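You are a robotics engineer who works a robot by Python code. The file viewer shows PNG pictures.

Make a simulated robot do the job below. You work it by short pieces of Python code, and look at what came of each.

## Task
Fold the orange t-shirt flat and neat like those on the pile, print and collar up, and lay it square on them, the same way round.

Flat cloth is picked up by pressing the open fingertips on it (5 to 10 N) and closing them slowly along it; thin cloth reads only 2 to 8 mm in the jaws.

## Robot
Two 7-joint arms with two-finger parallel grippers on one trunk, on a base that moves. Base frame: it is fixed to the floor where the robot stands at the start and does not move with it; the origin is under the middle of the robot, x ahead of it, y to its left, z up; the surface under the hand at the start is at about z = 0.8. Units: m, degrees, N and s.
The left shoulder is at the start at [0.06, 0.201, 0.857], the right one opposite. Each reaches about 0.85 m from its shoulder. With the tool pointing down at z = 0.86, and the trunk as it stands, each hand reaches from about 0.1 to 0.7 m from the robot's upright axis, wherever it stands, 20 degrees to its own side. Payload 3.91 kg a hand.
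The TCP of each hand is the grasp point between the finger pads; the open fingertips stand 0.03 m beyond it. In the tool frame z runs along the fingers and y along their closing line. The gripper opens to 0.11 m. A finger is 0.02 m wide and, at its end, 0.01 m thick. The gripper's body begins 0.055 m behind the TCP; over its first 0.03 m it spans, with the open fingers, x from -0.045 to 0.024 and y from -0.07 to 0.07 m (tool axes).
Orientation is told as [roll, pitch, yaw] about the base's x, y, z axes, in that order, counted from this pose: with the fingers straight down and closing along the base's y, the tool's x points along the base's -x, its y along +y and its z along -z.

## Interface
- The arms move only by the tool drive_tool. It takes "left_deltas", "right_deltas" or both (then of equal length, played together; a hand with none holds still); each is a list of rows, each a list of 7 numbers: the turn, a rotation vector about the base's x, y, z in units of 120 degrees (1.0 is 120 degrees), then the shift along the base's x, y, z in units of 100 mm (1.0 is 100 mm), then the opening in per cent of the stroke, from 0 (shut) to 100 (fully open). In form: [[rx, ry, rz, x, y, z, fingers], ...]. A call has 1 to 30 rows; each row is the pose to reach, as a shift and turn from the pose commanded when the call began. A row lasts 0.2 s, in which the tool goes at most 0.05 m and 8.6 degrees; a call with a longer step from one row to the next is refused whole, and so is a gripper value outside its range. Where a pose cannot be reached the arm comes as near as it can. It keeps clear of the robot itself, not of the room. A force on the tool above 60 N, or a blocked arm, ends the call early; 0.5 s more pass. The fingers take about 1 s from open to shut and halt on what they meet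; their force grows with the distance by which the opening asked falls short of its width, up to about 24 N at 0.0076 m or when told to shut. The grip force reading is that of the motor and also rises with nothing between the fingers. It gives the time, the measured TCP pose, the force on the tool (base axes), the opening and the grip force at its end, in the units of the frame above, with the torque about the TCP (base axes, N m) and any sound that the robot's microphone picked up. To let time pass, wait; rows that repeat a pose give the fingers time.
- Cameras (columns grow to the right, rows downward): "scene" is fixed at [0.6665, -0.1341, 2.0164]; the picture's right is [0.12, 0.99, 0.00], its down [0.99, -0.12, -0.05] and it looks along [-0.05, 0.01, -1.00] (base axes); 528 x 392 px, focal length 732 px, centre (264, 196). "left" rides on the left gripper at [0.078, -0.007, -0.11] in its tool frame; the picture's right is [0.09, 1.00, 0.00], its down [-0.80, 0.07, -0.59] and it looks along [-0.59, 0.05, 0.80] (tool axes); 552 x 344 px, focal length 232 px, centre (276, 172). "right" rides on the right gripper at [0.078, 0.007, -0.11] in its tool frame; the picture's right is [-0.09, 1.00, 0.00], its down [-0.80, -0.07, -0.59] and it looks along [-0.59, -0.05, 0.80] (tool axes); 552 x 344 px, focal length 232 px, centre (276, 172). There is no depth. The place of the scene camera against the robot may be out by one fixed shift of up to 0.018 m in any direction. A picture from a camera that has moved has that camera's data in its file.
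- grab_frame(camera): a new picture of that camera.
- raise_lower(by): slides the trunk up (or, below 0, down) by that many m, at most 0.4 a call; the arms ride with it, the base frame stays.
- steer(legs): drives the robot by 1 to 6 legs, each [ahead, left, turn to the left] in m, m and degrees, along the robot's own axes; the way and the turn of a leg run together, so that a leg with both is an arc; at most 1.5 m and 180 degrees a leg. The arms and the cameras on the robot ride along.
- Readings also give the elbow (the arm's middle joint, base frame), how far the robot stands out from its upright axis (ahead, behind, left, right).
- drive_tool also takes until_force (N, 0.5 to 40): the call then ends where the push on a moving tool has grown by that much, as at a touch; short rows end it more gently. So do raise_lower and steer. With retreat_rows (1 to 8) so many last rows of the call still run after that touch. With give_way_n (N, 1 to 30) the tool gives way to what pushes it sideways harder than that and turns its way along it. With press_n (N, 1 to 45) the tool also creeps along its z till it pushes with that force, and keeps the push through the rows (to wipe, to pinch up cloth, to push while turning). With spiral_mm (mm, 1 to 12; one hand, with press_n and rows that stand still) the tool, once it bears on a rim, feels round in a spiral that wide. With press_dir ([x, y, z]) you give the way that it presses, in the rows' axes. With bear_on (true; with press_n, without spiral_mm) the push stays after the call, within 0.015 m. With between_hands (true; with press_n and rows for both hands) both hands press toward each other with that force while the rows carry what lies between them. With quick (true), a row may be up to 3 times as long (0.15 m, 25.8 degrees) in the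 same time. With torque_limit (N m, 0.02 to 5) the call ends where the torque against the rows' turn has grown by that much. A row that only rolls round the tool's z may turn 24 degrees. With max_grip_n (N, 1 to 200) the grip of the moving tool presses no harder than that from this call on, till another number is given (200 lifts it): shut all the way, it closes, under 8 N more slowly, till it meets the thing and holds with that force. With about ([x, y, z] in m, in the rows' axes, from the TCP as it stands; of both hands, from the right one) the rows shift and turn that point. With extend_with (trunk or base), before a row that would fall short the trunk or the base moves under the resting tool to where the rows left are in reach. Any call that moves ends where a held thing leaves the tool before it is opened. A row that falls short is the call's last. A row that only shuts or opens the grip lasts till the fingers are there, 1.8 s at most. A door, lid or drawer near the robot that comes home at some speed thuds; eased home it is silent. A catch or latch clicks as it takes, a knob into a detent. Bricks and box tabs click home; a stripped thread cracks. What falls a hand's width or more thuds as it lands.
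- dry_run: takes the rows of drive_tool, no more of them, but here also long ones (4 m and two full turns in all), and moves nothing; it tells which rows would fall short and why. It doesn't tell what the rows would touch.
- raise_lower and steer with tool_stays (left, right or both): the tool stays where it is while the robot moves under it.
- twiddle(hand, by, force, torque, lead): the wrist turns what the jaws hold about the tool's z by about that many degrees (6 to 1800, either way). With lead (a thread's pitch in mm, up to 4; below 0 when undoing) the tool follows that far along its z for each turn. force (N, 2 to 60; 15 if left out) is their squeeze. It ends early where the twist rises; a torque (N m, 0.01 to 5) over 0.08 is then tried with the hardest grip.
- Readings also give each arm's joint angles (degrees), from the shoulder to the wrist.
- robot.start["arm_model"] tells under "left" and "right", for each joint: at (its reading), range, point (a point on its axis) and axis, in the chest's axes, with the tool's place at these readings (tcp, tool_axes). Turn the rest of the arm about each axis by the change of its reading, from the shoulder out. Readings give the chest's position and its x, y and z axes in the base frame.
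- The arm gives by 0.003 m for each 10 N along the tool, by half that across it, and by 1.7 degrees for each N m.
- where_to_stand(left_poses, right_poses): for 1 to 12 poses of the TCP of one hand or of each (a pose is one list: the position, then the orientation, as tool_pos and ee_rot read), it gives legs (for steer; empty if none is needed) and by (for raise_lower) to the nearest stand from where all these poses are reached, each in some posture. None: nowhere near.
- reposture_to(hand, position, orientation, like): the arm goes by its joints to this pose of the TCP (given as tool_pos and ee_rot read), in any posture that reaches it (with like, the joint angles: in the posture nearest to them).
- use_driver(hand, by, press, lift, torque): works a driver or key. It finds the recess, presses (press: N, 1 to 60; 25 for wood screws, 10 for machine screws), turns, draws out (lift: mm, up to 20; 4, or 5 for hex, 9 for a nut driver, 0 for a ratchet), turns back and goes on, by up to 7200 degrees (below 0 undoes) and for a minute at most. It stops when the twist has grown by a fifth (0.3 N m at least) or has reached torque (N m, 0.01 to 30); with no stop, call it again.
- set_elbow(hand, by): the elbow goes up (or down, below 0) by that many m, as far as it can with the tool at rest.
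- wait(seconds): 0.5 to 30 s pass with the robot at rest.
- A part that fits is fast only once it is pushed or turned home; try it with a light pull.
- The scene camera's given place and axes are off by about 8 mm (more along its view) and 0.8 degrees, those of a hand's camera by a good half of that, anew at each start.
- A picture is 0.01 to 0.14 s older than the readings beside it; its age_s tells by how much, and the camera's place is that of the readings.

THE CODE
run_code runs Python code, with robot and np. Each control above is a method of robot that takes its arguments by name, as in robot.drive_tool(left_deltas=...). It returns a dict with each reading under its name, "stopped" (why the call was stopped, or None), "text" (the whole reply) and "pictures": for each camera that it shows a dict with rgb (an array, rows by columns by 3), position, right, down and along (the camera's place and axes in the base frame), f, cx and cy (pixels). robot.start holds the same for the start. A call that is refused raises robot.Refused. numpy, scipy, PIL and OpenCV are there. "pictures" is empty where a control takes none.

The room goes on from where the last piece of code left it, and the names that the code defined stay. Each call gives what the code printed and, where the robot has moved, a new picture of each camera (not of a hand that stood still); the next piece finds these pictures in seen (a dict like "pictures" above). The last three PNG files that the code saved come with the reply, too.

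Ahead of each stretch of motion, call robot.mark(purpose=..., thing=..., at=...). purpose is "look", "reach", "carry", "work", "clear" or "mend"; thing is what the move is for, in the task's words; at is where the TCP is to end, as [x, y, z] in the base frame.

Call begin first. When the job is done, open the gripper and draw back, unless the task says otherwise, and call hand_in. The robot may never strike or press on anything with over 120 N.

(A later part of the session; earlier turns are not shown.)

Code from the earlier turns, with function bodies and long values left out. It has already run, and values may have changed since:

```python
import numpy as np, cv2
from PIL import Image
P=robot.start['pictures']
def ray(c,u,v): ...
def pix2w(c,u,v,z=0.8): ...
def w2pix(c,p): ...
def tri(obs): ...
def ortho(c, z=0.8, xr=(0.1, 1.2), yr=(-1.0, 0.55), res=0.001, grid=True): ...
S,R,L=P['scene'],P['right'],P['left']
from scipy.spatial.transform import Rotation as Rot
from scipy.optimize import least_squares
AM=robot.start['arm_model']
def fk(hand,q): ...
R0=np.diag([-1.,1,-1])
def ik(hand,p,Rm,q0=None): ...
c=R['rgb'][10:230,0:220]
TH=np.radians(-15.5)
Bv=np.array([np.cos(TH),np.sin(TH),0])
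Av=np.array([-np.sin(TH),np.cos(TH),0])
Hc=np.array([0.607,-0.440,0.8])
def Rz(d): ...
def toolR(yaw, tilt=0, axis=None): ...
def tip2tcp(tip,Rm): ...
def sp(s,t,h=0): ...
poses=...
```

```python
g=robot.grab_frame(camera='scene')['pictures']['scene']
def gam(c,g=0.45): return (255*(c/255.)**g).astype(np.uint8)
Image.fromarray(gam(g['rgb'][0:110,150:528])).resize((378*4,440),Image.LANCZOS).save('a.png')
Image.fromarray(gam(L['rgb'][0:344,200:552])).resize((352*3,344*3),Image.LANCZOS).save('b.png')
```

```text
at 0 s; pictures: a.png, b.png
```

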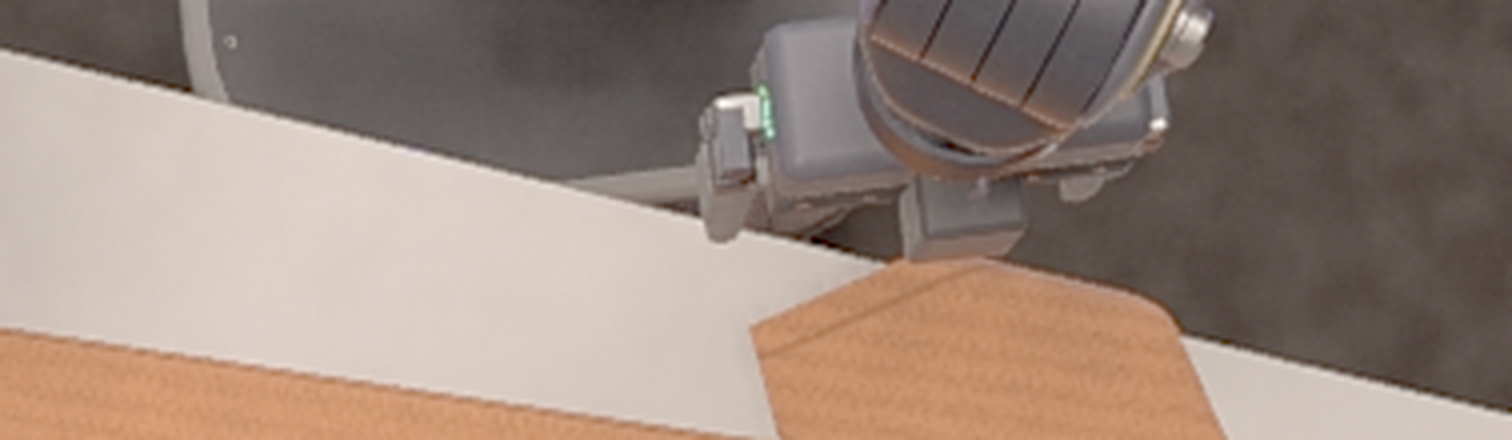

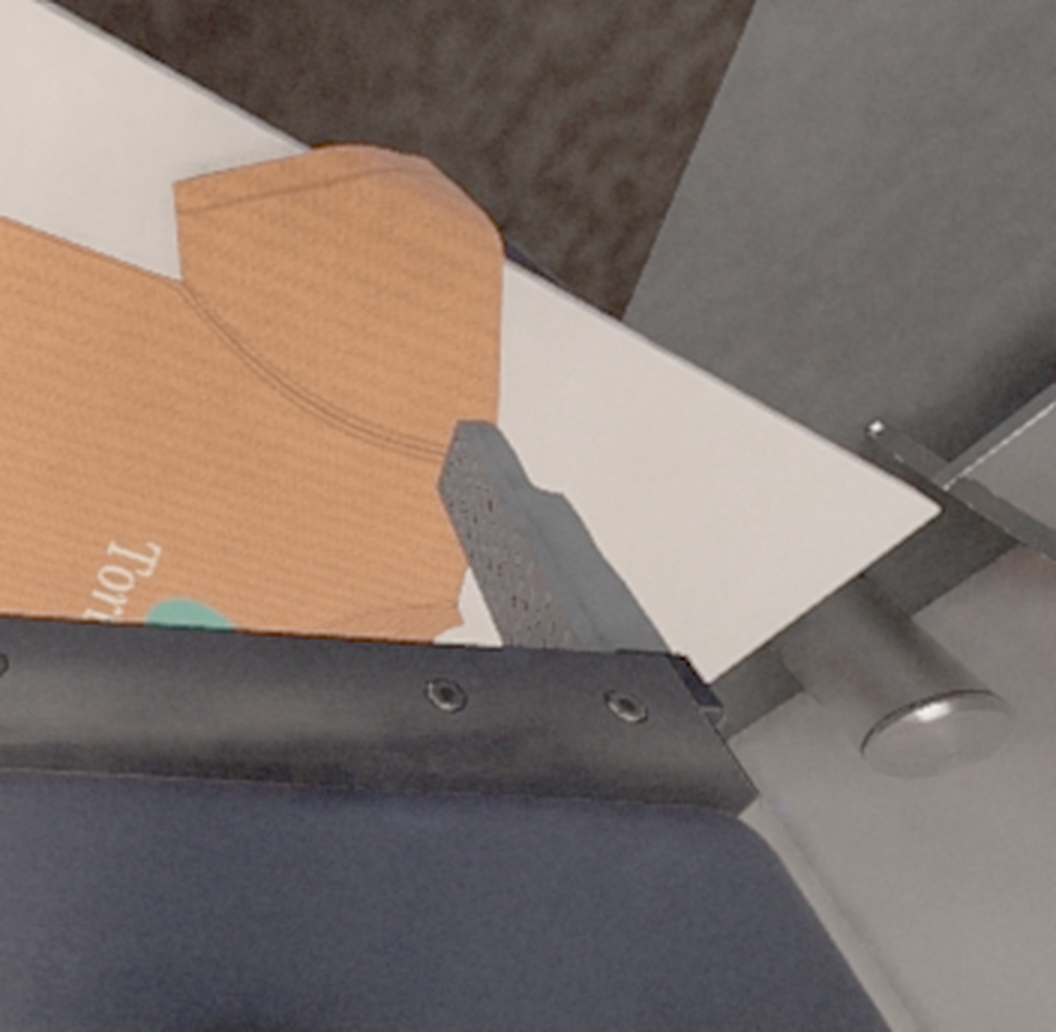

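```python
def show(r):
    print('stopped:',r['stopped'],'t',r['time_s'])
    for h in('left','right'):
        if h+'_tool_pos' in r:
            print(h,r[h+'_tool_pos'],r[h+'_ee_rot'],'F',r[h+'_contact_force'],'w',r[h+'_grip_width'],'g',r[h+'_grasp_force'],'q',r.get(h+'_joint angles'))
    print('base',r.get('robot x, y, heading'),'chest',r.get('chest position'))
    global last; last=r
robot.mark(purpose='reach',thing='orange t-shirt',at=[0.642,0.204,0.83])
r=robot.raise_lower(by=0.15,tool_stays='both');show(r)
r=robot.steer(legs=[[0.088,0.0526,-15.6]]);show(r);print(r['text'])
```

```text
stopped: None t 2.8
left [0.4443, 0.0415, 1.0708] [0.1, -0.1, 0.0] F [0.1, -0.2, 0.1] w 0.1099 g 0.0 q [-34.4, 27.7, -3.0, 81.1, -15.8, 82.3, 35.2]
right [0.4181, -0.3509, 1.0929] [0.0, 0.1, 0.0] F [-0.1, 0.1, -0.2] w 0.1099 g 0.0 q [2.6, 8.0, -4.3, 83.7, -19.4, 86.1, -5.9]
base [0.0007, 0.0047, 0.1] chest [0.0016, -0.0007, 1.0064]
stopped: None t 4.5
left [0.5332, -0.0412, 1.0709] [0.1, 0.0, -15.7] F [0.2, 0.0, -0.1] w 0.1099 g 0.0 q [-34.5, 27.7, -3.0, 81.1, -15.8, 82.3, 35.3]
right [0.4022, -0.4119, 1.0935] [0.0, 0.1, -15.8] F [0.0, -0.2, 0.0] w 0.1099 g 0.0 q [2.6, 8.0, -4.3, 83.5, -19.4, 86.3, -5.9]
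base [0.0967, 0.0384, -15.7] chest [0.096, 0.0382, 1.0063]
time_s: 4.5
left_tool_pos: [0.5332, -0.0412, 1.0709]
left_ee_rot: [0.1, 0.0, -15.7]
left_contact_force: [0.2, 0.0, -0.1]
left_wrist_torque: [0.0, 0.04, 0.0]
left_grip_width: 0.1099
left_grasp_force: 0.0
left_joint angles: [-34.5, 27.7, -3.0, 81.1, -15.8, 82.3, 35.3]
left_elbow: [0.337, 0.2, 1.318]
right_tool_pos: [0.4022, -0.4119, 1.0935]
right_ee_rot: [0.0, 0.1, -15.8]
right_contact_force: [0.0, -0.2, 0.0]
right_wrist_torque: [0.02, 0.0, 0.0]
right_grip_width: 0.1099
right_grasp_force: 0.0
right_joint angles: [2.6, 8.0, -4.3, 83.5, -19.4, 86.3, -5.9]
right_elbow: [0.111, -0.296, 1.32]
trunk travel left (down, up): [-0.451, 0.139]
robot x, y, heading: [0.0967, 0.0384, -15.7]
stands out: [0.5, 0.29, 0.3, 0.42]
chest position: [0.096, 0.0382, 1.0063]
chest axes: [[0.9626, -0.2711, -0.0018], [0.2711, 0.9626, 0.0006], [0.0016, -0.0011, 1.0]]
at 4 s; pictures: scene, right, left
```

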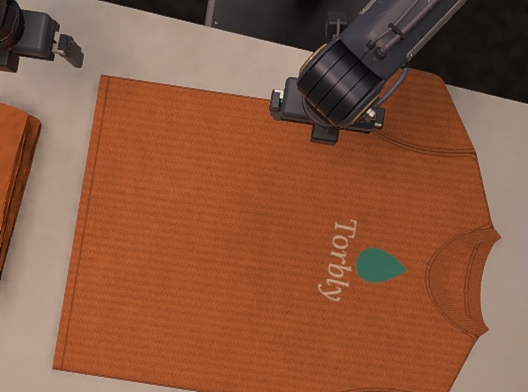

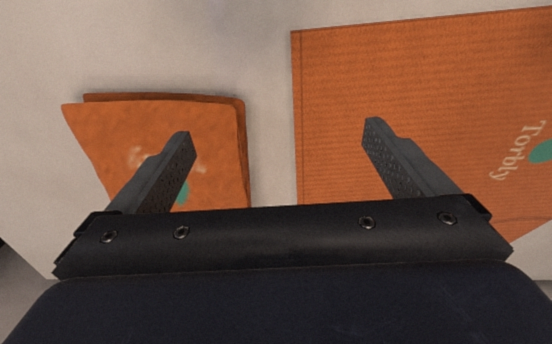

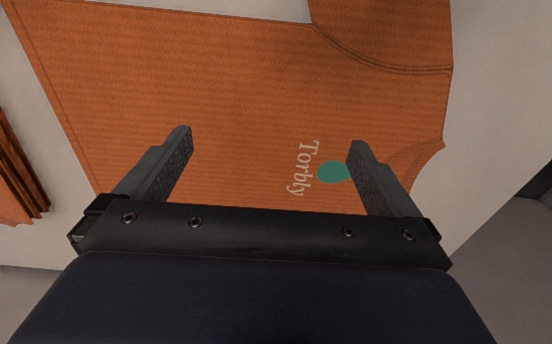

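```python
P1=dict(seen)
def up(c,name,k=3,box=None):
    a=c['rgb'] if box is None else c['rgb'][box[1]:box[3],box[0]:box[2]]
    Image.fromarray(a).resize((a.shape[1]*k,a.shape[0]*k),Image.LANCZOS).save(name)
up(P1['right'],'a.png');up(P1['left'],'b.png')
Image.fromarray(ortho(P1['right'],z=0.85,xr=(0.25,0.8),yr=(-1.0,-0.4),res=0.0005)).save('c.png')
```

```text
at 4 s; pictures: a.png, b.png, c.png
```

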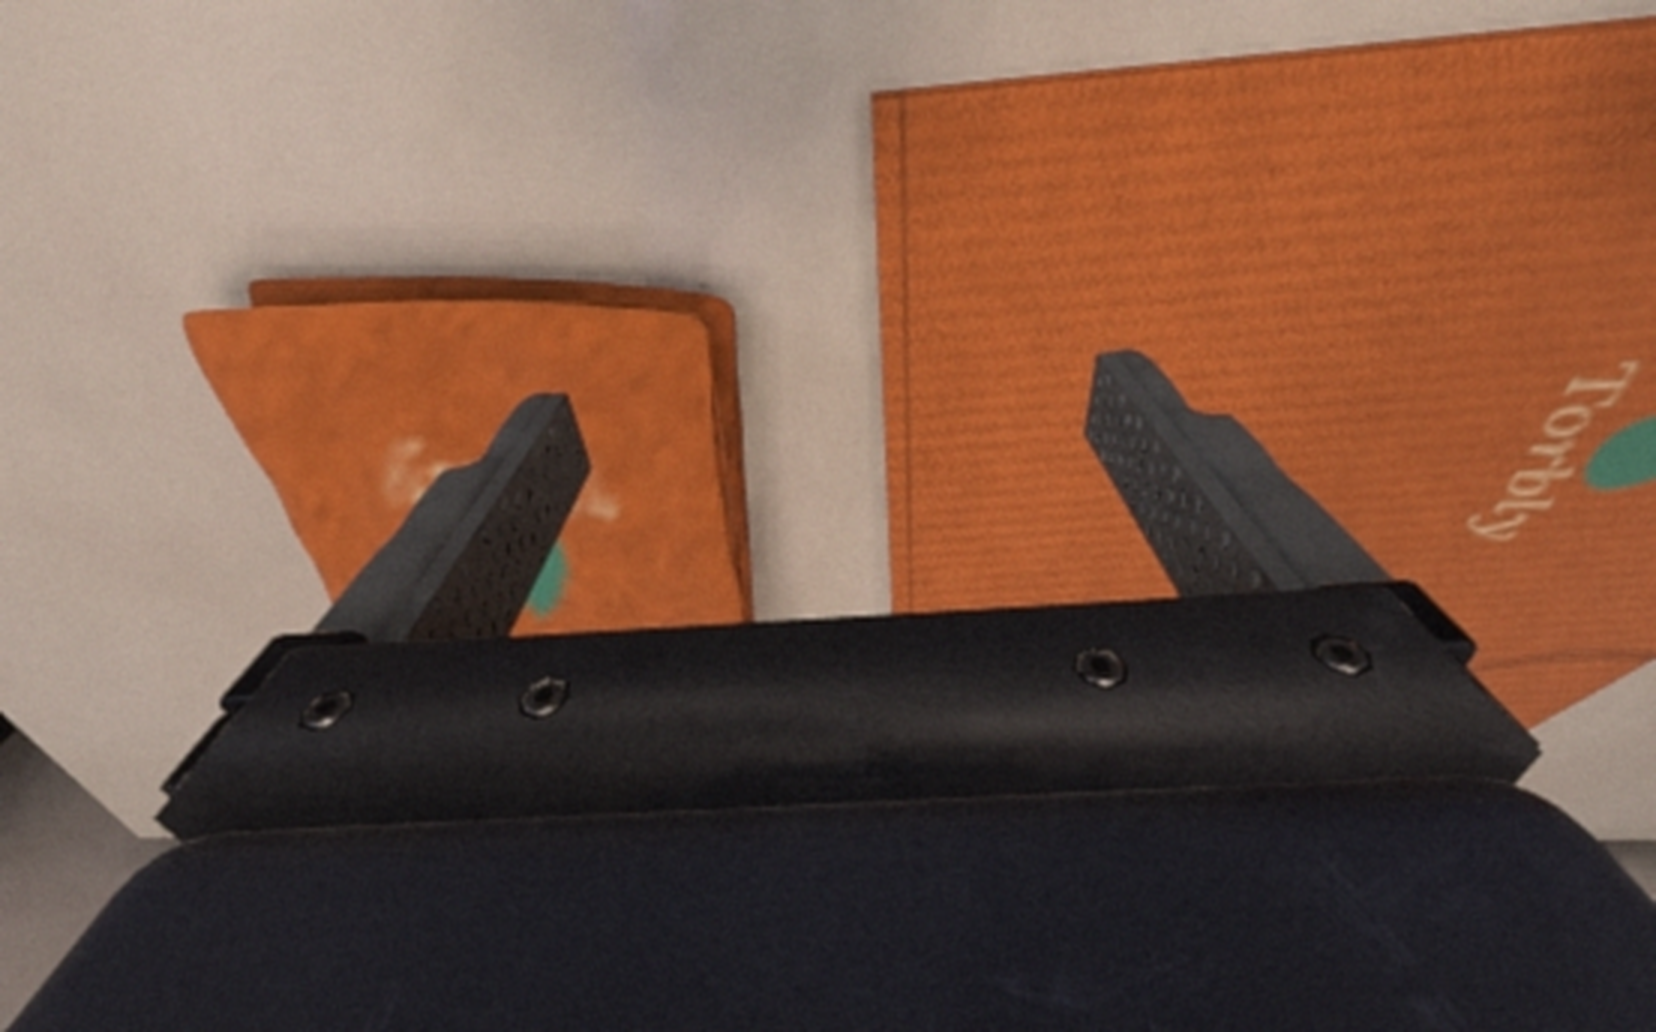

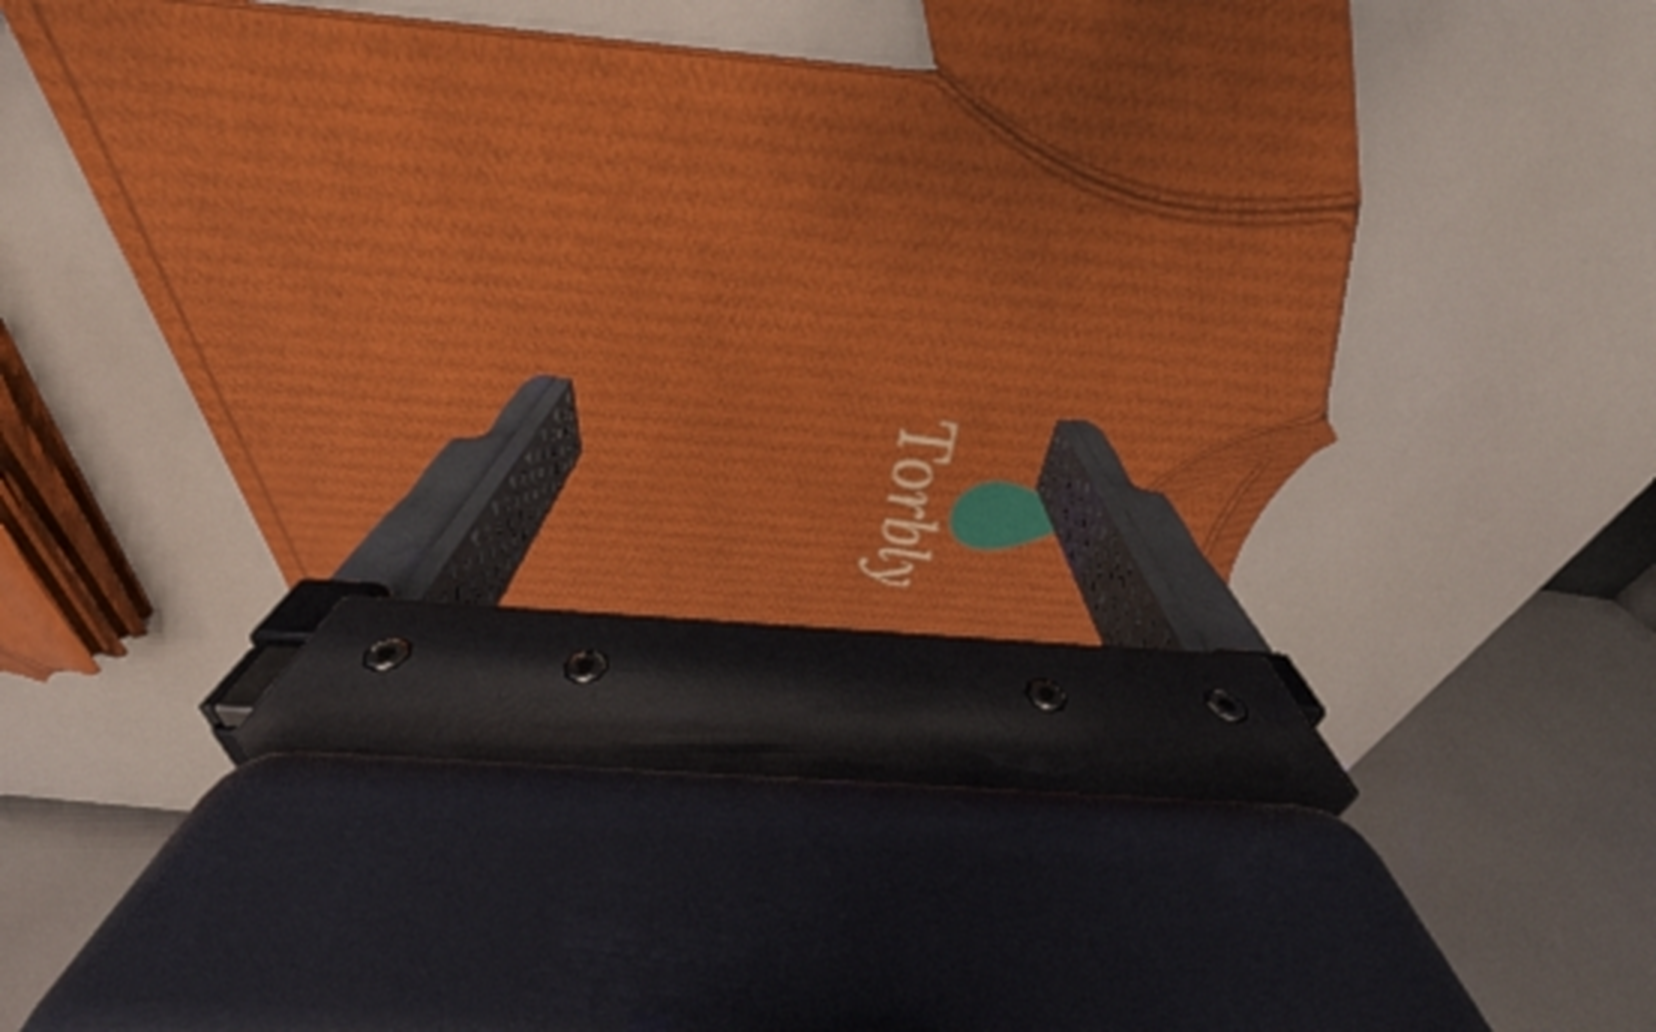

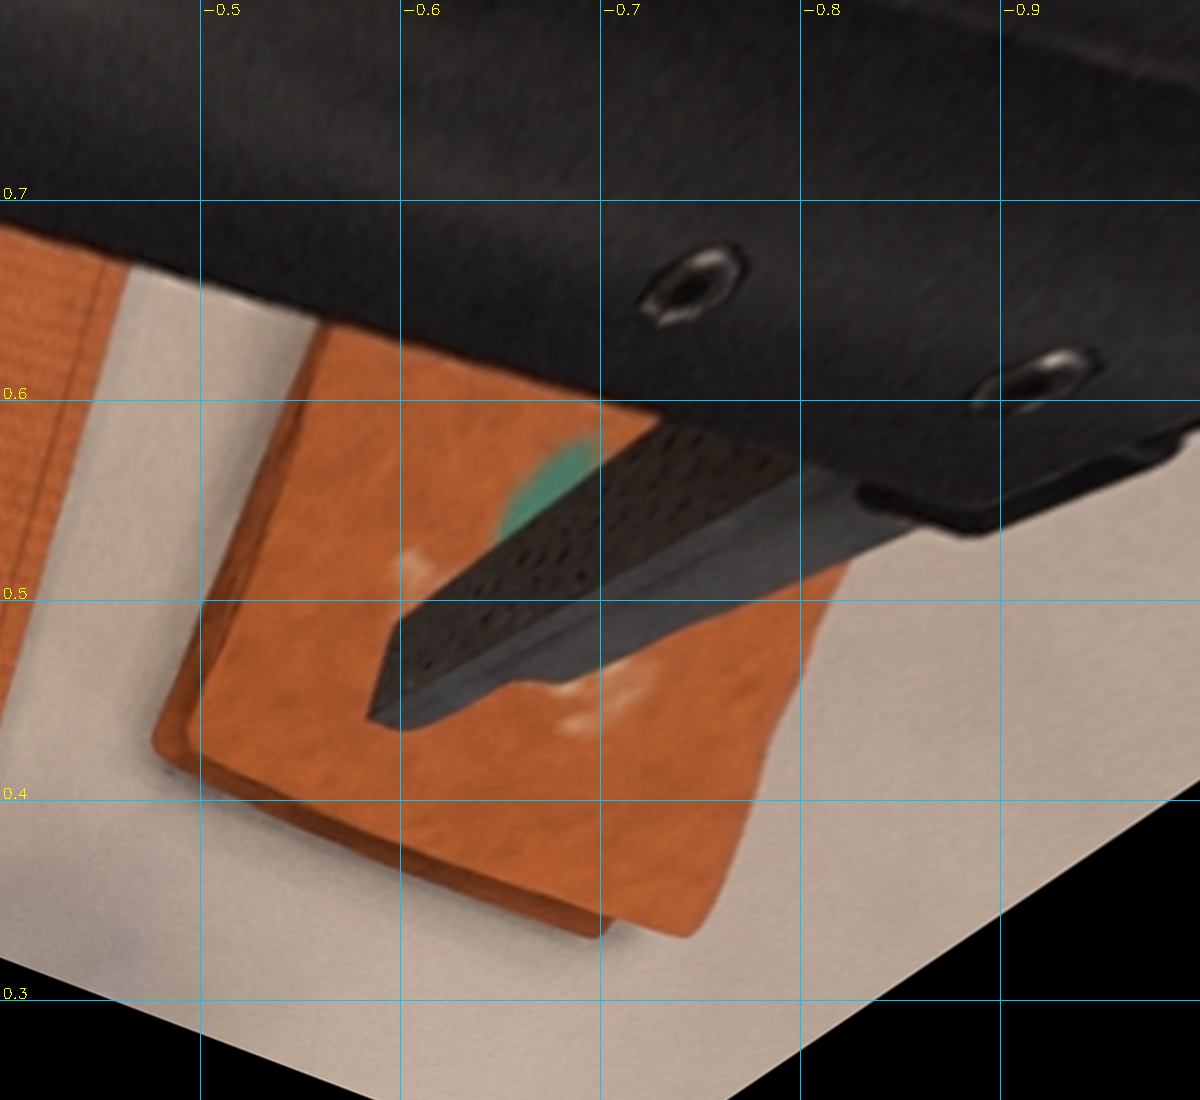

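```python
from scipy.spatial.transform import Slerp
def cur(hand,r=None):
    r=last if r is None else r
    return np.array(r[hand+'_tool_pos']),Rot.from_euler('xyz',r[hand+'_ee_rot'],degrees=True).as_matrix()@R0
def rows(hand,poses,start=None):
    p0,Rc=cur(hand) if start is None else start
    return [list(map(float,np.r_[np.degrees(Rot.from_matrix(Rm@Rc.T).as_rotvec())/120,(np.asarray(p)-p0)*10,g])) for p,Rm,g in poses]
def ease(n,k=0.25):
    v=np.minimum(1,np.minimum((np.arange(n)+0.7)/(k*n),(n-np.arange(n)-0.3)/(k*n)));c=np.cumsum(v);return c/c[-1]
def line(p0,Ra,g0,p1,Rb,g1,n,bulge=np.zeros(3)):
    sl=Slerp([0,1],Rot.from_matrix([Ra,Rb]))
    return [(p0+(p1-p0)*e+4*e*(1-e)*np.asarray(bulge),sl(min(e,1)).as_matrix(),g0+(g1-g0)*e) for e in ease(n)]
def steps(rw):
    a=np.vstack([np.zeros(6),np.array(rw)[:,:6]])
    d=np.linalg.norm(np.diff(a[:,3:],axis=0),axis=1)*0.1
    rr=Rot.from_rotvec(np.radians(a[:,:3]*120))
    return round(d.max(),4),round(np.degrees((rr[1:]*rr[:-1].inv()).magnitude()).max(),2)
RL=toolR(-105.5);RR=toolR(74.5)
pl=sp(0.628,-0.138,0.09);pr=sp(0.028,-0.138,0.09)
lr=rows('left',line(*cur('left'),100,pl,RL,55,15,[0,0,0.03]));rr=rows('right',line(*cur('right'),100,pr,RR,55,15,[0,0,0.02]))
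print(steps(lr),steps(rr))
d=robot.dry_run(left_deltas=lr,right_deltas=rr);print(d['text'])
```

```text
(np.float64(0.0316), np.float64(7.68)) (np.float64(0.023), np.float64(7.72))
every row is in reach
at 4 s; pictures: scene
```

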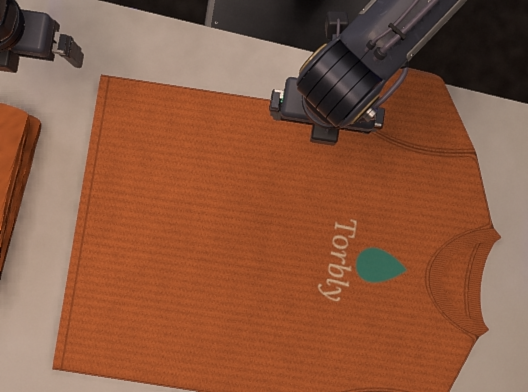

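```python
robot.mark(purpose='reach',thing='orange t-shirt, near side at shoulder and hem',at=list(map(float,sp(0.628,-0.138,0.03))))
r=robot.drive_tool(left_deltas=lr,right_deltas=rr);show(r)
P2=dict(r['pictures'])
up(P2['right'],'a.png');up(P2['left'],'b.png')
```

```text
stopped: None t 8.8
left [0.6411, 0.2031, 0.8911] [-0.3, -0.2, -105.3] F [-0.1, 0.0, 0.0] w 0.06 g 0.0 q [10.9, 29.5, 2.4, 94.2, -25.3, 56.1, -84.1]
right [0.4803, -0.3756, 0.8909] [0.2, 0.0, 74.3] F [-0.1, 0.1, 0.0] w 0.0605 g 0.0 q [11.7, 30.0, 5.6, 94.5, -27.6, 56.4, -81.3]
base [0.0968, 0.0385, -15.7] chest [0.0965, 0.039, 1.0063]
Traceback (most recent call last):
  File "code9", line 5, in <module>
    up(P2['right'],'a.png');up(P2['left'],'b.png')
       ~~^^^^^^^^^
KeyError: 'right'
at 9 s; pictures: scene, right, left
```

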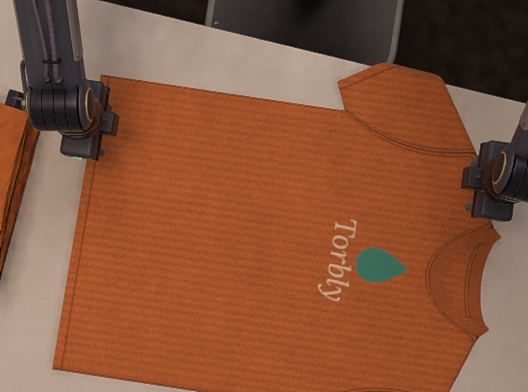

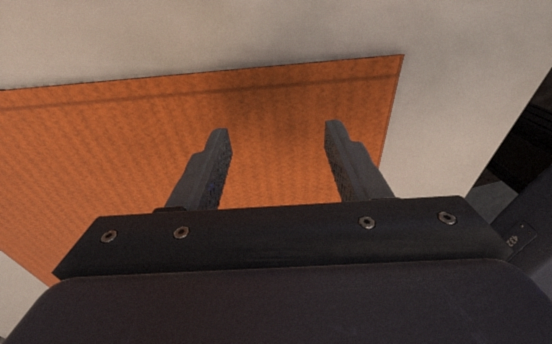

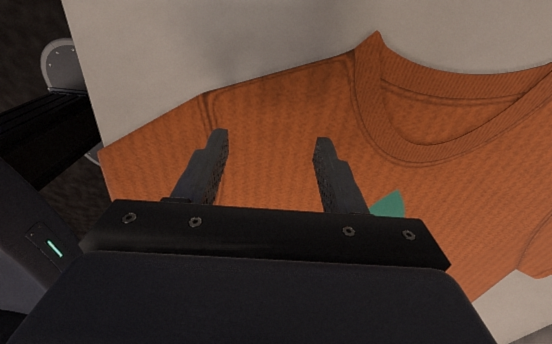

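```python
P2=dict(seen)
up(P2['right'],'a.png');up(P2['left'],'b.png');up(P2['scene'],'c.png')
```

```text
at 9 s; pictures: a.png, b.png, c.png
```

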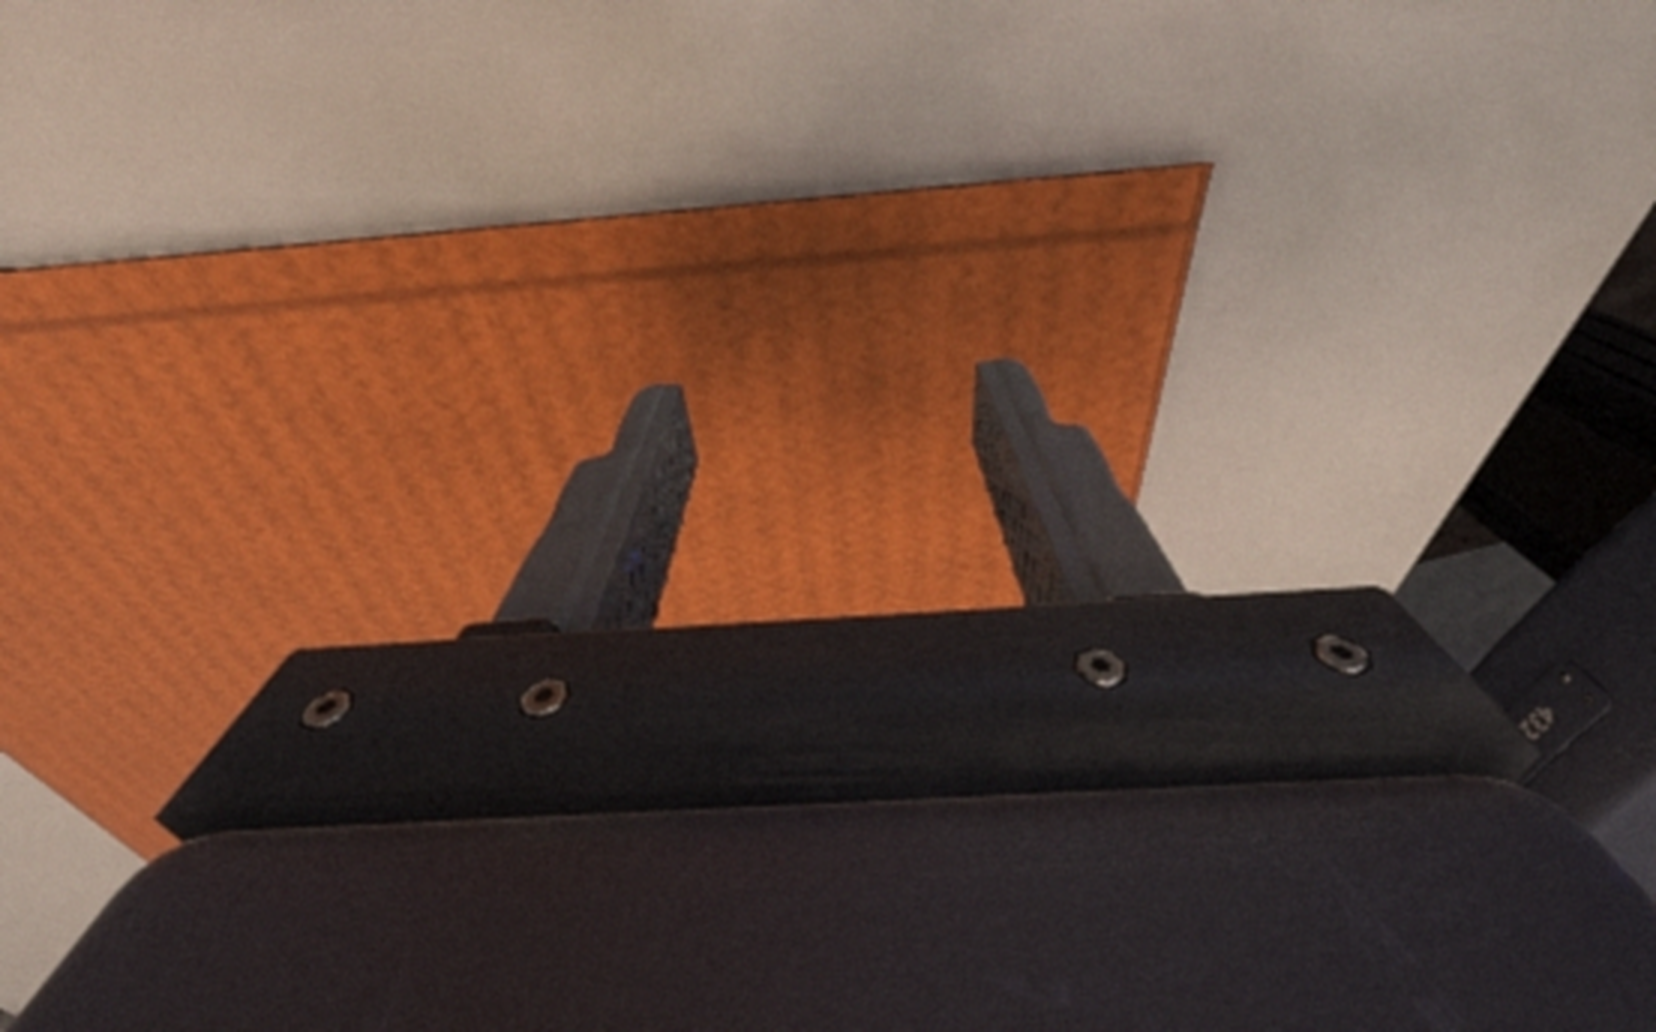

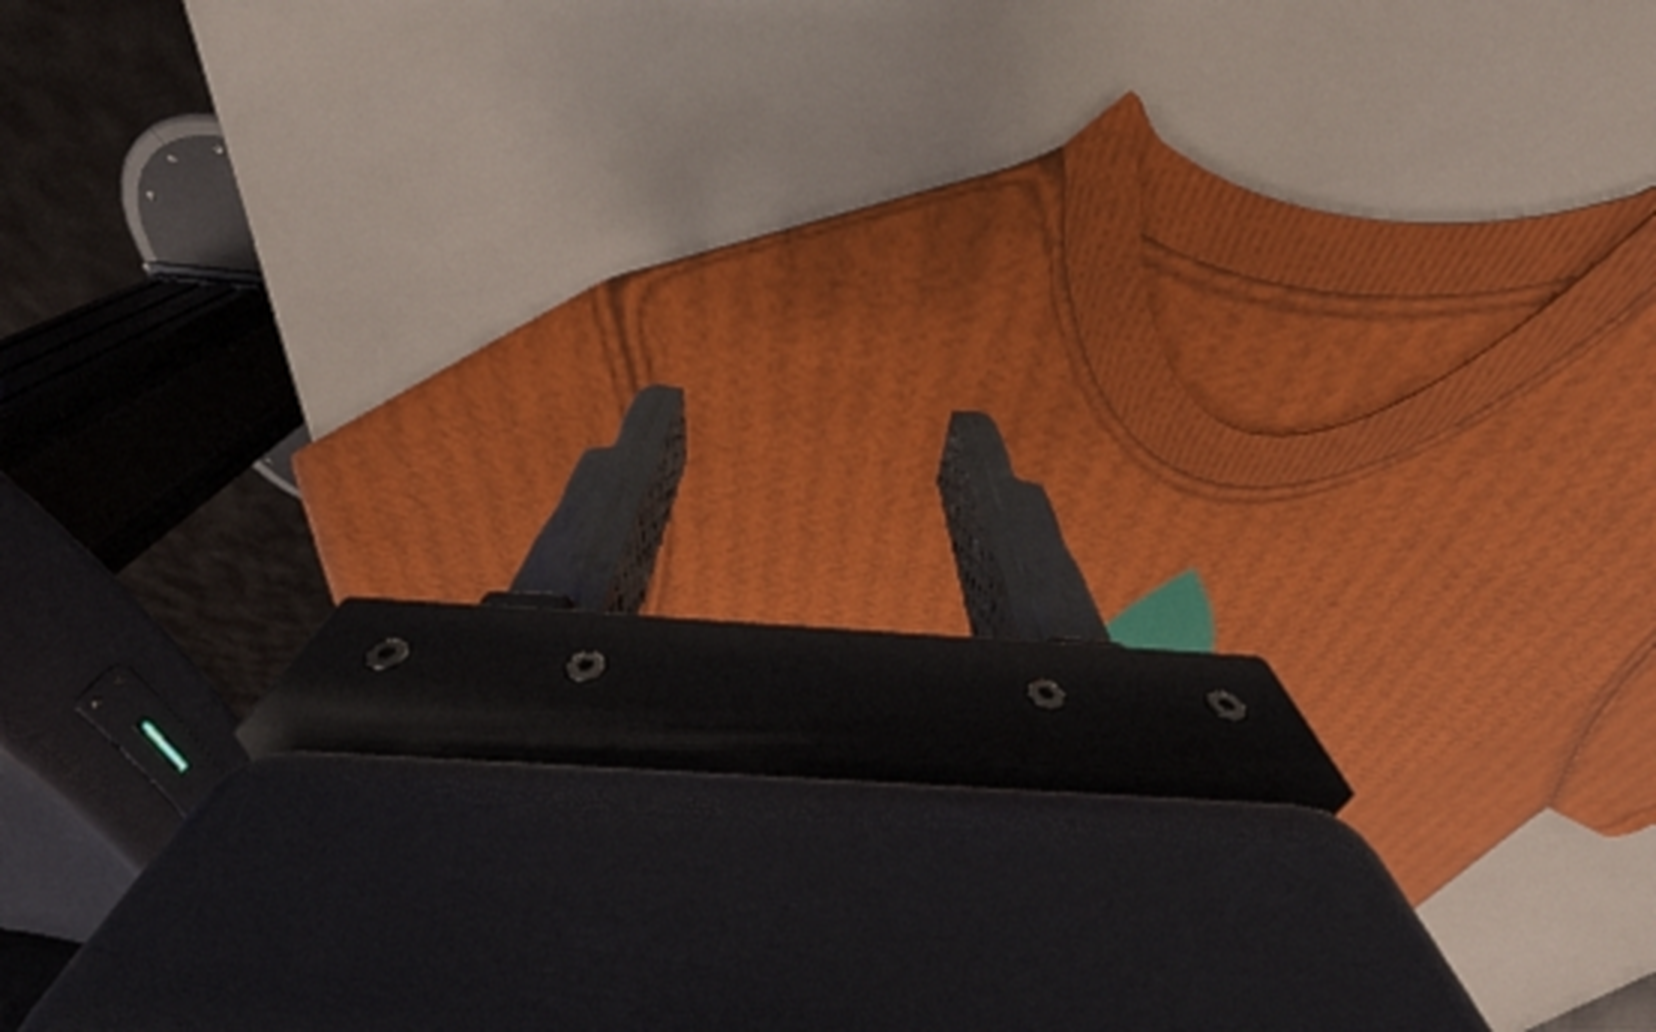

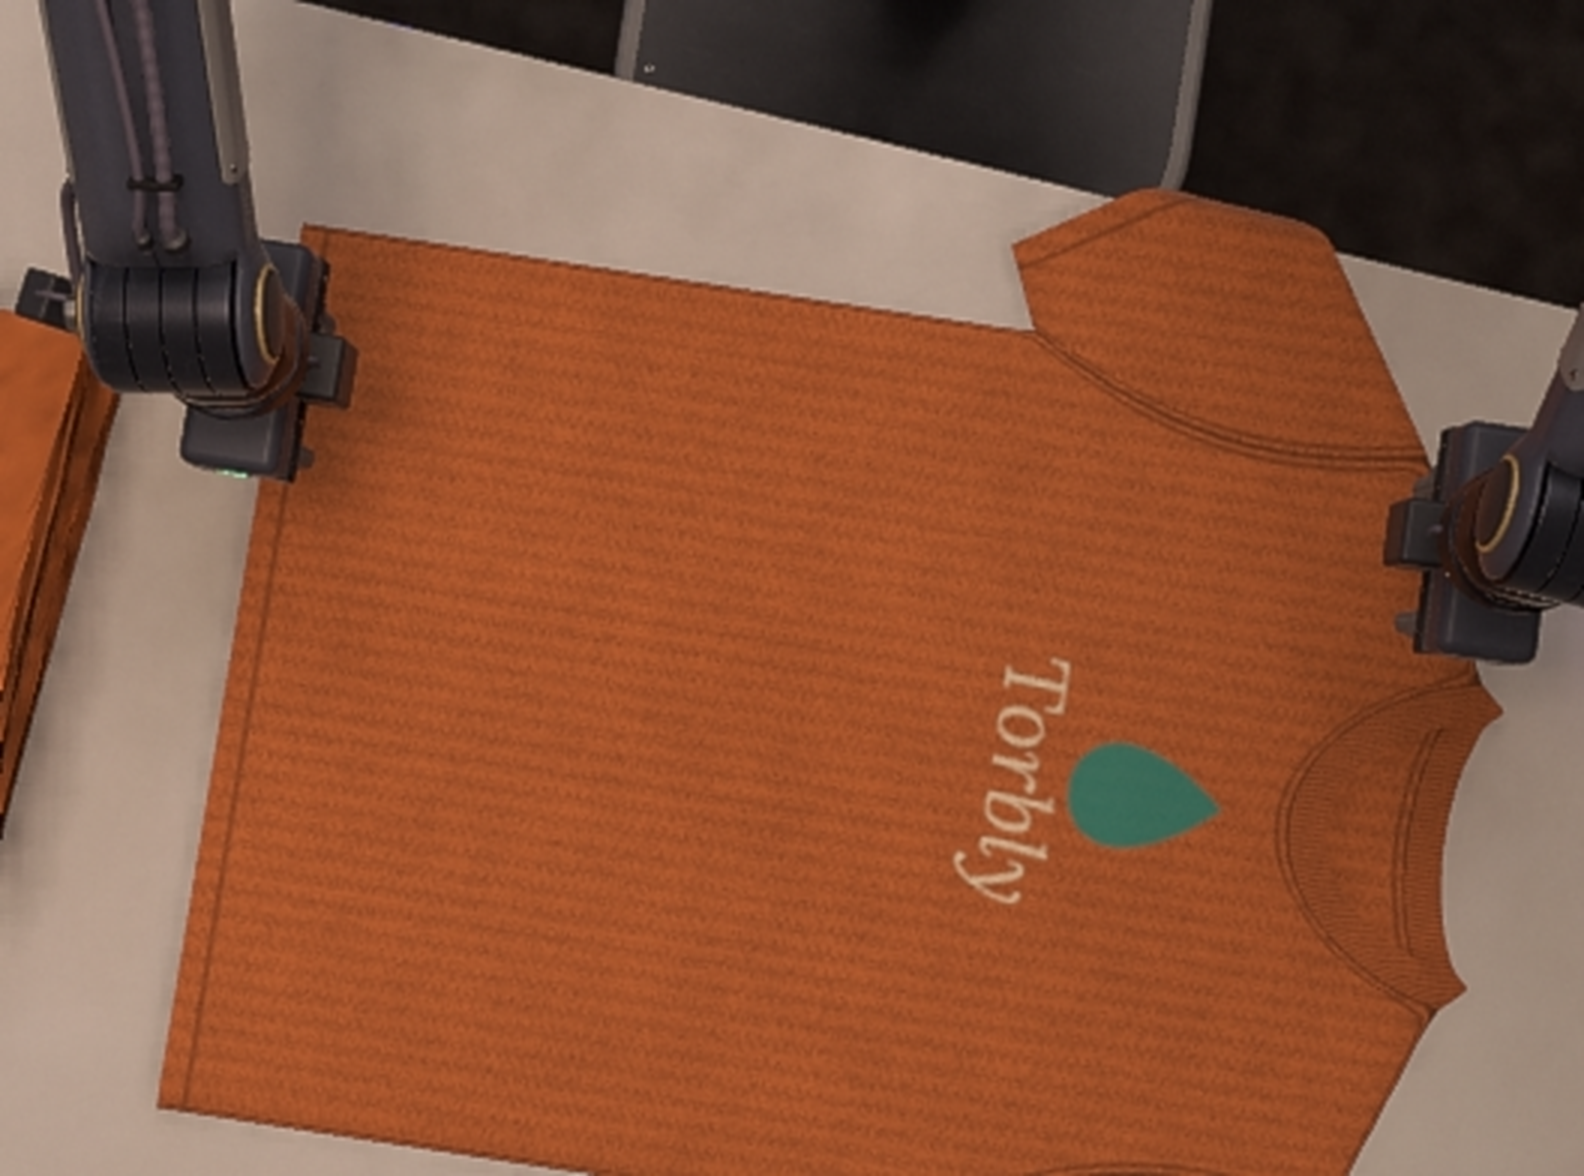

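```python
views={'S':('scene',S),'R0':('right',R),'L0':('left',L),'R1':('right',P1['right']),'L1':('left',P1['left']),'R2':('right',P2['right']),'L2':('left',P2['left'])}
obs={ # pixel coords in 3x pictures
'hemN':{'S':(303,225),'R0':(765,85),'R1':(872,93),'R2':(1213,163)},
'hemF':{'S':(159,1107),'L0':(102,670)},
'pitN':{'S':(1033,331),'R0':(1507,249),'L0':(781,283),'L1':(936,69)},
'slvN':{'S':(1013,245),'R0':(1541,153),'L0':(773,183)},
'shN':{'S':(1426,456),'L1':(1360,197),'L2':(605,281)},
'colN':{'S':(1503,712),'L0':(1063,624),'L1':(1337,438),'L2':(1133,91)},
'neckN':{'S':(1479,683),'L1':(1328,417),'L2':(1064,146)},
'colF':{'S':(1467,989),'R0':(1508,689)},
'leaf':{'S':(1220,809),'L2':(1195,568)},
'T':{'S':(1068,660),'L0':(759,543),'L1':(956,423),'R1':(1638,362)},
'pitF':{'L2':(1547,808)},
}
names=list(obs)
def corr(c,x):
    M=np.array([c['right'],c['down'],c['along']]).T
    M2=M@Rot.from_rotvec(x[:3]).as_matrix()
    d=dict(c);d['right'],d['down'],d['along']=M2.T;d['position']=np.array(c['position'])+M@x[3:6];return d
ci={'scene':0,'right':6,'left':12}
def res(x):
    out=[]
    for i,n in enumerate(names):
        p=np.r_[x[19+2*i:21+2*i],x[18]]
        for v,(a,b) in obs[n].items():
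            k,c=views[v];u,w,_=w2pix(corr(c,x[ci[k]:ci[k]+6]),p);out+=[(u-a/3)/0.6,(w-b/3)/0.6]
    out+=list(x[0:3]/0.012)+list(x[3:6]/0.014)
    for o in(6,12): out+=list(x[o:o+3]/0.007)+list(x[o+3:o+6]/0.004)
    return np.array(out)
x0=np.r_[np.zeros(18),0.805,np.concatenate([pix2w(views[list(obs[n])[0]][1],*(np.array(list(obs[n].values())[0])/3))[:2] for n in names])]
sol=least_squares(res,x0);X=sol.x
print('z',X[18],'rms',np.sqrt(np.mean(sol.fun[:-18]**2))*0.6);print(np.round(sol.fun[:-18]*0.6,1))
for k in ci: print(k,np.degrees(X[ci[k]:ci[k]+3]).round(2),X[ci[k]+3:ci[k]+6].round(4))
def st(p): d=np.asarray(p)[:2]-Hc[:2];return round(float(d@Av[:2]),4),round(float(d@Bv[:2]),4)
for i,n in enumerate(names): print(n,X[19+2*i:21+2*i].round(4),st(X[19+2*i:21+2*i]))
def cc(k,c): return corr(c,X[ci[k]:ci[k]+6])
```

```text
z 0.7992716825908516 rms 0.3184168206684
[-0.3 -0.2  0.2 -0.3 -0.   0.3 -0.1  0.1 -0.1 -0.2  0.   0.3  0.6  0.3
 -0.1  0.2 -0.3 -0.5 -0.1 -0.1 -0.1  0.6  0.2 -0.1 -0.1 -0.2 -0.  -0.6
  0.4  0.5  0.1  0.1 -0.3 -0.6  0.   0.1  0.2  0.1  0.2  0.   0.6 -0.1
 -0.1  0.2 -0.   0.2 -0.2  0.   0.4  0.2 -0.5  0.3 -0.2 -0.5  0.3  0.5
  0.1  0.7 -0.2 -0.9 -0.4 -0.4 -0.  -0. ]
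scene [-0.14 -0.26  0.32] [ 0.0018  0.0101 -0.0092]
right [-0.24  0.2  -0.22] [-0.0019  0.0003  0.0043]
left [ 0.15 -0.1  -0.08] [ 0.004  -0.0013 -0.0042]
hemN [ 0.3733 -0.3798] (-0.0044, -0.2413)
hemF [ 0.853  -0.5152] (-0.0067, 0.2572)
pitN [0.4868 0.0225] (0.4135, -0.2395)
slvN [0.4373 0.0165] (0.3945, -0.2856)
shN [0.5831 0.2305] (0.6398, -0.2022)
colN [0.7304 0.2523] (0.7001, -0.0661)
neckN [0.7136 0.2428] (0.6864, -0.0798)
colF [0.8803 0.2106] (0.6999, 0.0895)
leaf [0.7651 0.0882] (0.5513, 0.0112)
T [0.6728 0.0168] (0.4577, -0.0587)
pitF [ 0.9651 -0.1134] (0.4104, 0.2578)
at 9 s; pictures: none, as the robot has not moved
```

```python
TH=np.radians(-15.8)
Bv=np.array([np.cos(TH),np.sin(TH),0]);Av=np.array([-np.sin(TH),np.cos(TH),0]);Hc=np.array([0.6132,-0.4475,0.8])
RL=toolR(-105.8);RR=toolR(74.2)
SL,SR=0.640,0.026
pl=sp(SL,-0.138,0.035);pr=sp(SR,-0.138,0.035)
robot.mark(purpose='reach',thing='orange t-shirt, near side at shoulder and hem',at=list(map(float,sp(SL,-0.138,0.03))))
r=robot.drive_tool(left_deltas=rows('left',line(*cur('left'),55,pl,RL,55,5)),right_deltas=rows('right',line(*cur('right'),55,pr,RR,55,5)));show(r)
hold=[[0,0,0,0,0,0,55]]*6
r=robot.drive_tool(left_deltas=hold,right_deltas=hold,press_n=7);show(r);print(r['text'][:300])
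if min(r['left_contact_force'][2],r['right_contact_force'][2])>4.5:
    cl=[[0,0,0,0,0,0,float(g)] for g in np.linspace(49,0,10)]+[[0,0,0,0,0,0,0]]
    r=robot.drive_tool(left_deltas=cl,right_deltas=cl,press_n=7);show(r)
```

```text
stopped: None t 10.1
left [0.6547, 0.2059, 0.8344] [0.1, -0.2, -105.8] F [0.0, 0.0, 0.4] w 0.06 g 0.0 q [13.0, 36.7, 1.2, 93.3, -27.2, 48.8, -84.2]
right [0.4875, -0.3845, 0.8351] [-0.2, 0.0, 74.3] F [0.0, 0.2, 0.3] w 0.0605 g 0.0 q [13.7, 36.7, 4.0, 94.2, -29.7, 49.1, -80.9]
base [0.0968, 0.0385, -15.7] chest [0.0968, 0.0389, 1.0064]
stopped: None t 11.5
left [0.6545, 0.2059, 0.833] [0.2, -0.2, -105.8] F [-1.0, 0.3, 7.5] w 0.06 g 0.1 q [13.0, 37.0, 1.2, 93.2, -27.3, 48.5, -84.2]
right [0.4875, -0.3847, 0.8322] [-0.1, 0.0, 74.3] F [-0.5, 0.6, 7.5] w 0.0605 g 0.2 q [13.8, 37.3, 3.9, 93.9, -29.8, 48.8, -80.9]
base [0.0967, 0.0385, -15.7] chest [0.0958, 0.0391, 1.0064]
time_s: 11.5
left_tool_pos: [0.6545, 0.2059, 0.833]
left_ee_rot: [0.2, -0.2, -105.8]
left_contact_force: [-1.0, 0.3, 7.5]
left_mean force: [-0.63, 0.29, 5.89]
left_wrist_torque: [0.03, 0.04, 0.0]
left_grip_width: 0.06
left_grasp_force: 0.1
left_joint angles: [13.0, 37.0, 1.2, 93.2, -27.3, 48.5, -84.
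stopped: None t 20.8
left [0.6546, 0.2052, 0.8331] [0.4, 0.2, -106.0] F [-0.8, 0.2, 6.5] w 0.0067 g 3.9 q [12.7, 37.0, 1.0, 93.5, -27.8, 48.2, -83.8]
right [0.488, -0.3849, 0.8322] [-0.3, -0.3, 74.5] F [-0.9, 0.7, 6.6] w 0.0079 g 7.4 q [14.0, 37.2, 4.1, 93.9, -29.7, 48.6, -81.3]
base [0.0968, 0.0386, -15.7] chest [0.0959, 0.0391, 1.0064]
at 21 s; pictures: scene, right, left
```

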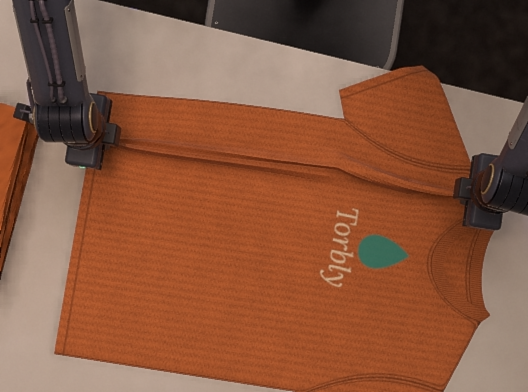

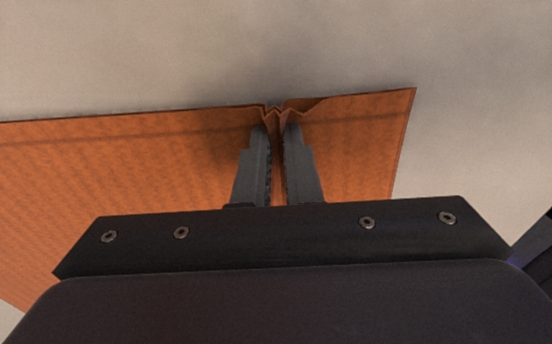

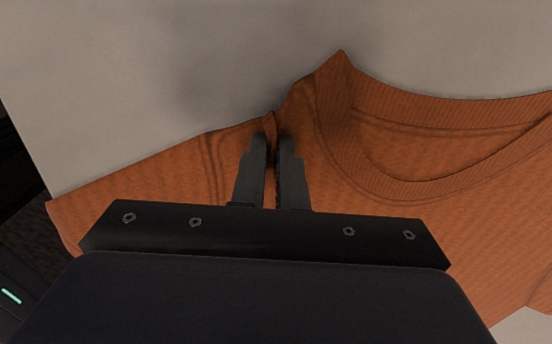

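```python
P3=dict(seen)
up(P3['right'],'a.png',8,(200,70,370,200));up(P3['left'],'b.png',8,(190,50,360,190));up(P3['scene'],'c.png')
print(last['text'])
```

```text
time_s: 20.8
left_tool_pos: [0.6546, 0.2052, 0.8331]
left_ee_rot: [0.4, 0.2, -106.0]
left_contact_force: [-0.8, 0.2, 6.5]
left_mean force: [-0.26, -0.39, 6.93]
left_wrist_torque: [0.03, 0.03, -0.02]
left_grip_width: 0.0067
left_grasp_force: 3.9
left_joint angles: [12.7, 37.0, 1.0, 93.5, -27.8, 48.2, -83.8]
left_elbow: [0.434, 0.293, 1.245]
right_tool_pos: [0.488, -0.3849, 0.8322]
right_ee_rot: [-0.3, -0.3, 74.5]
right_contact_force: [-0.9, 0.7, 6.6]
right_mean force: [0.03, 0.69, 6.81]
right_wrist_torque: [0.0, 0.04, 0.01]
right_grip_width: 0.0079
right_grasp_force: 7.4
right_joint angles: [14.0, 37.2, 4.1, 93.9, -29.7, 48.6, -81.3]
right_elbow: [0.251, -0.358, 1.242]
left joints allow a turn about the tool's z of: [100.0, -320.0]
right joints allow a turn about the tool's z of: [320.0, -110.0]
trunk travel left (down, up): [-0.451, 0.139]
robot x, y, heading: [0.0968, 0.0386, -15.7]
stands out: [0.55, 0.29, 0.41, 0.41]
chest position: [0.0959, 0.0391, 1.0064]
chest axes: [[0.9626, -0.271, -0.0014], [0.271, 0.9626, -0.0001], [0.0013, -0.0003, 1.0]]
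at 21 s; pictures: a.png, b.png, c.png
```

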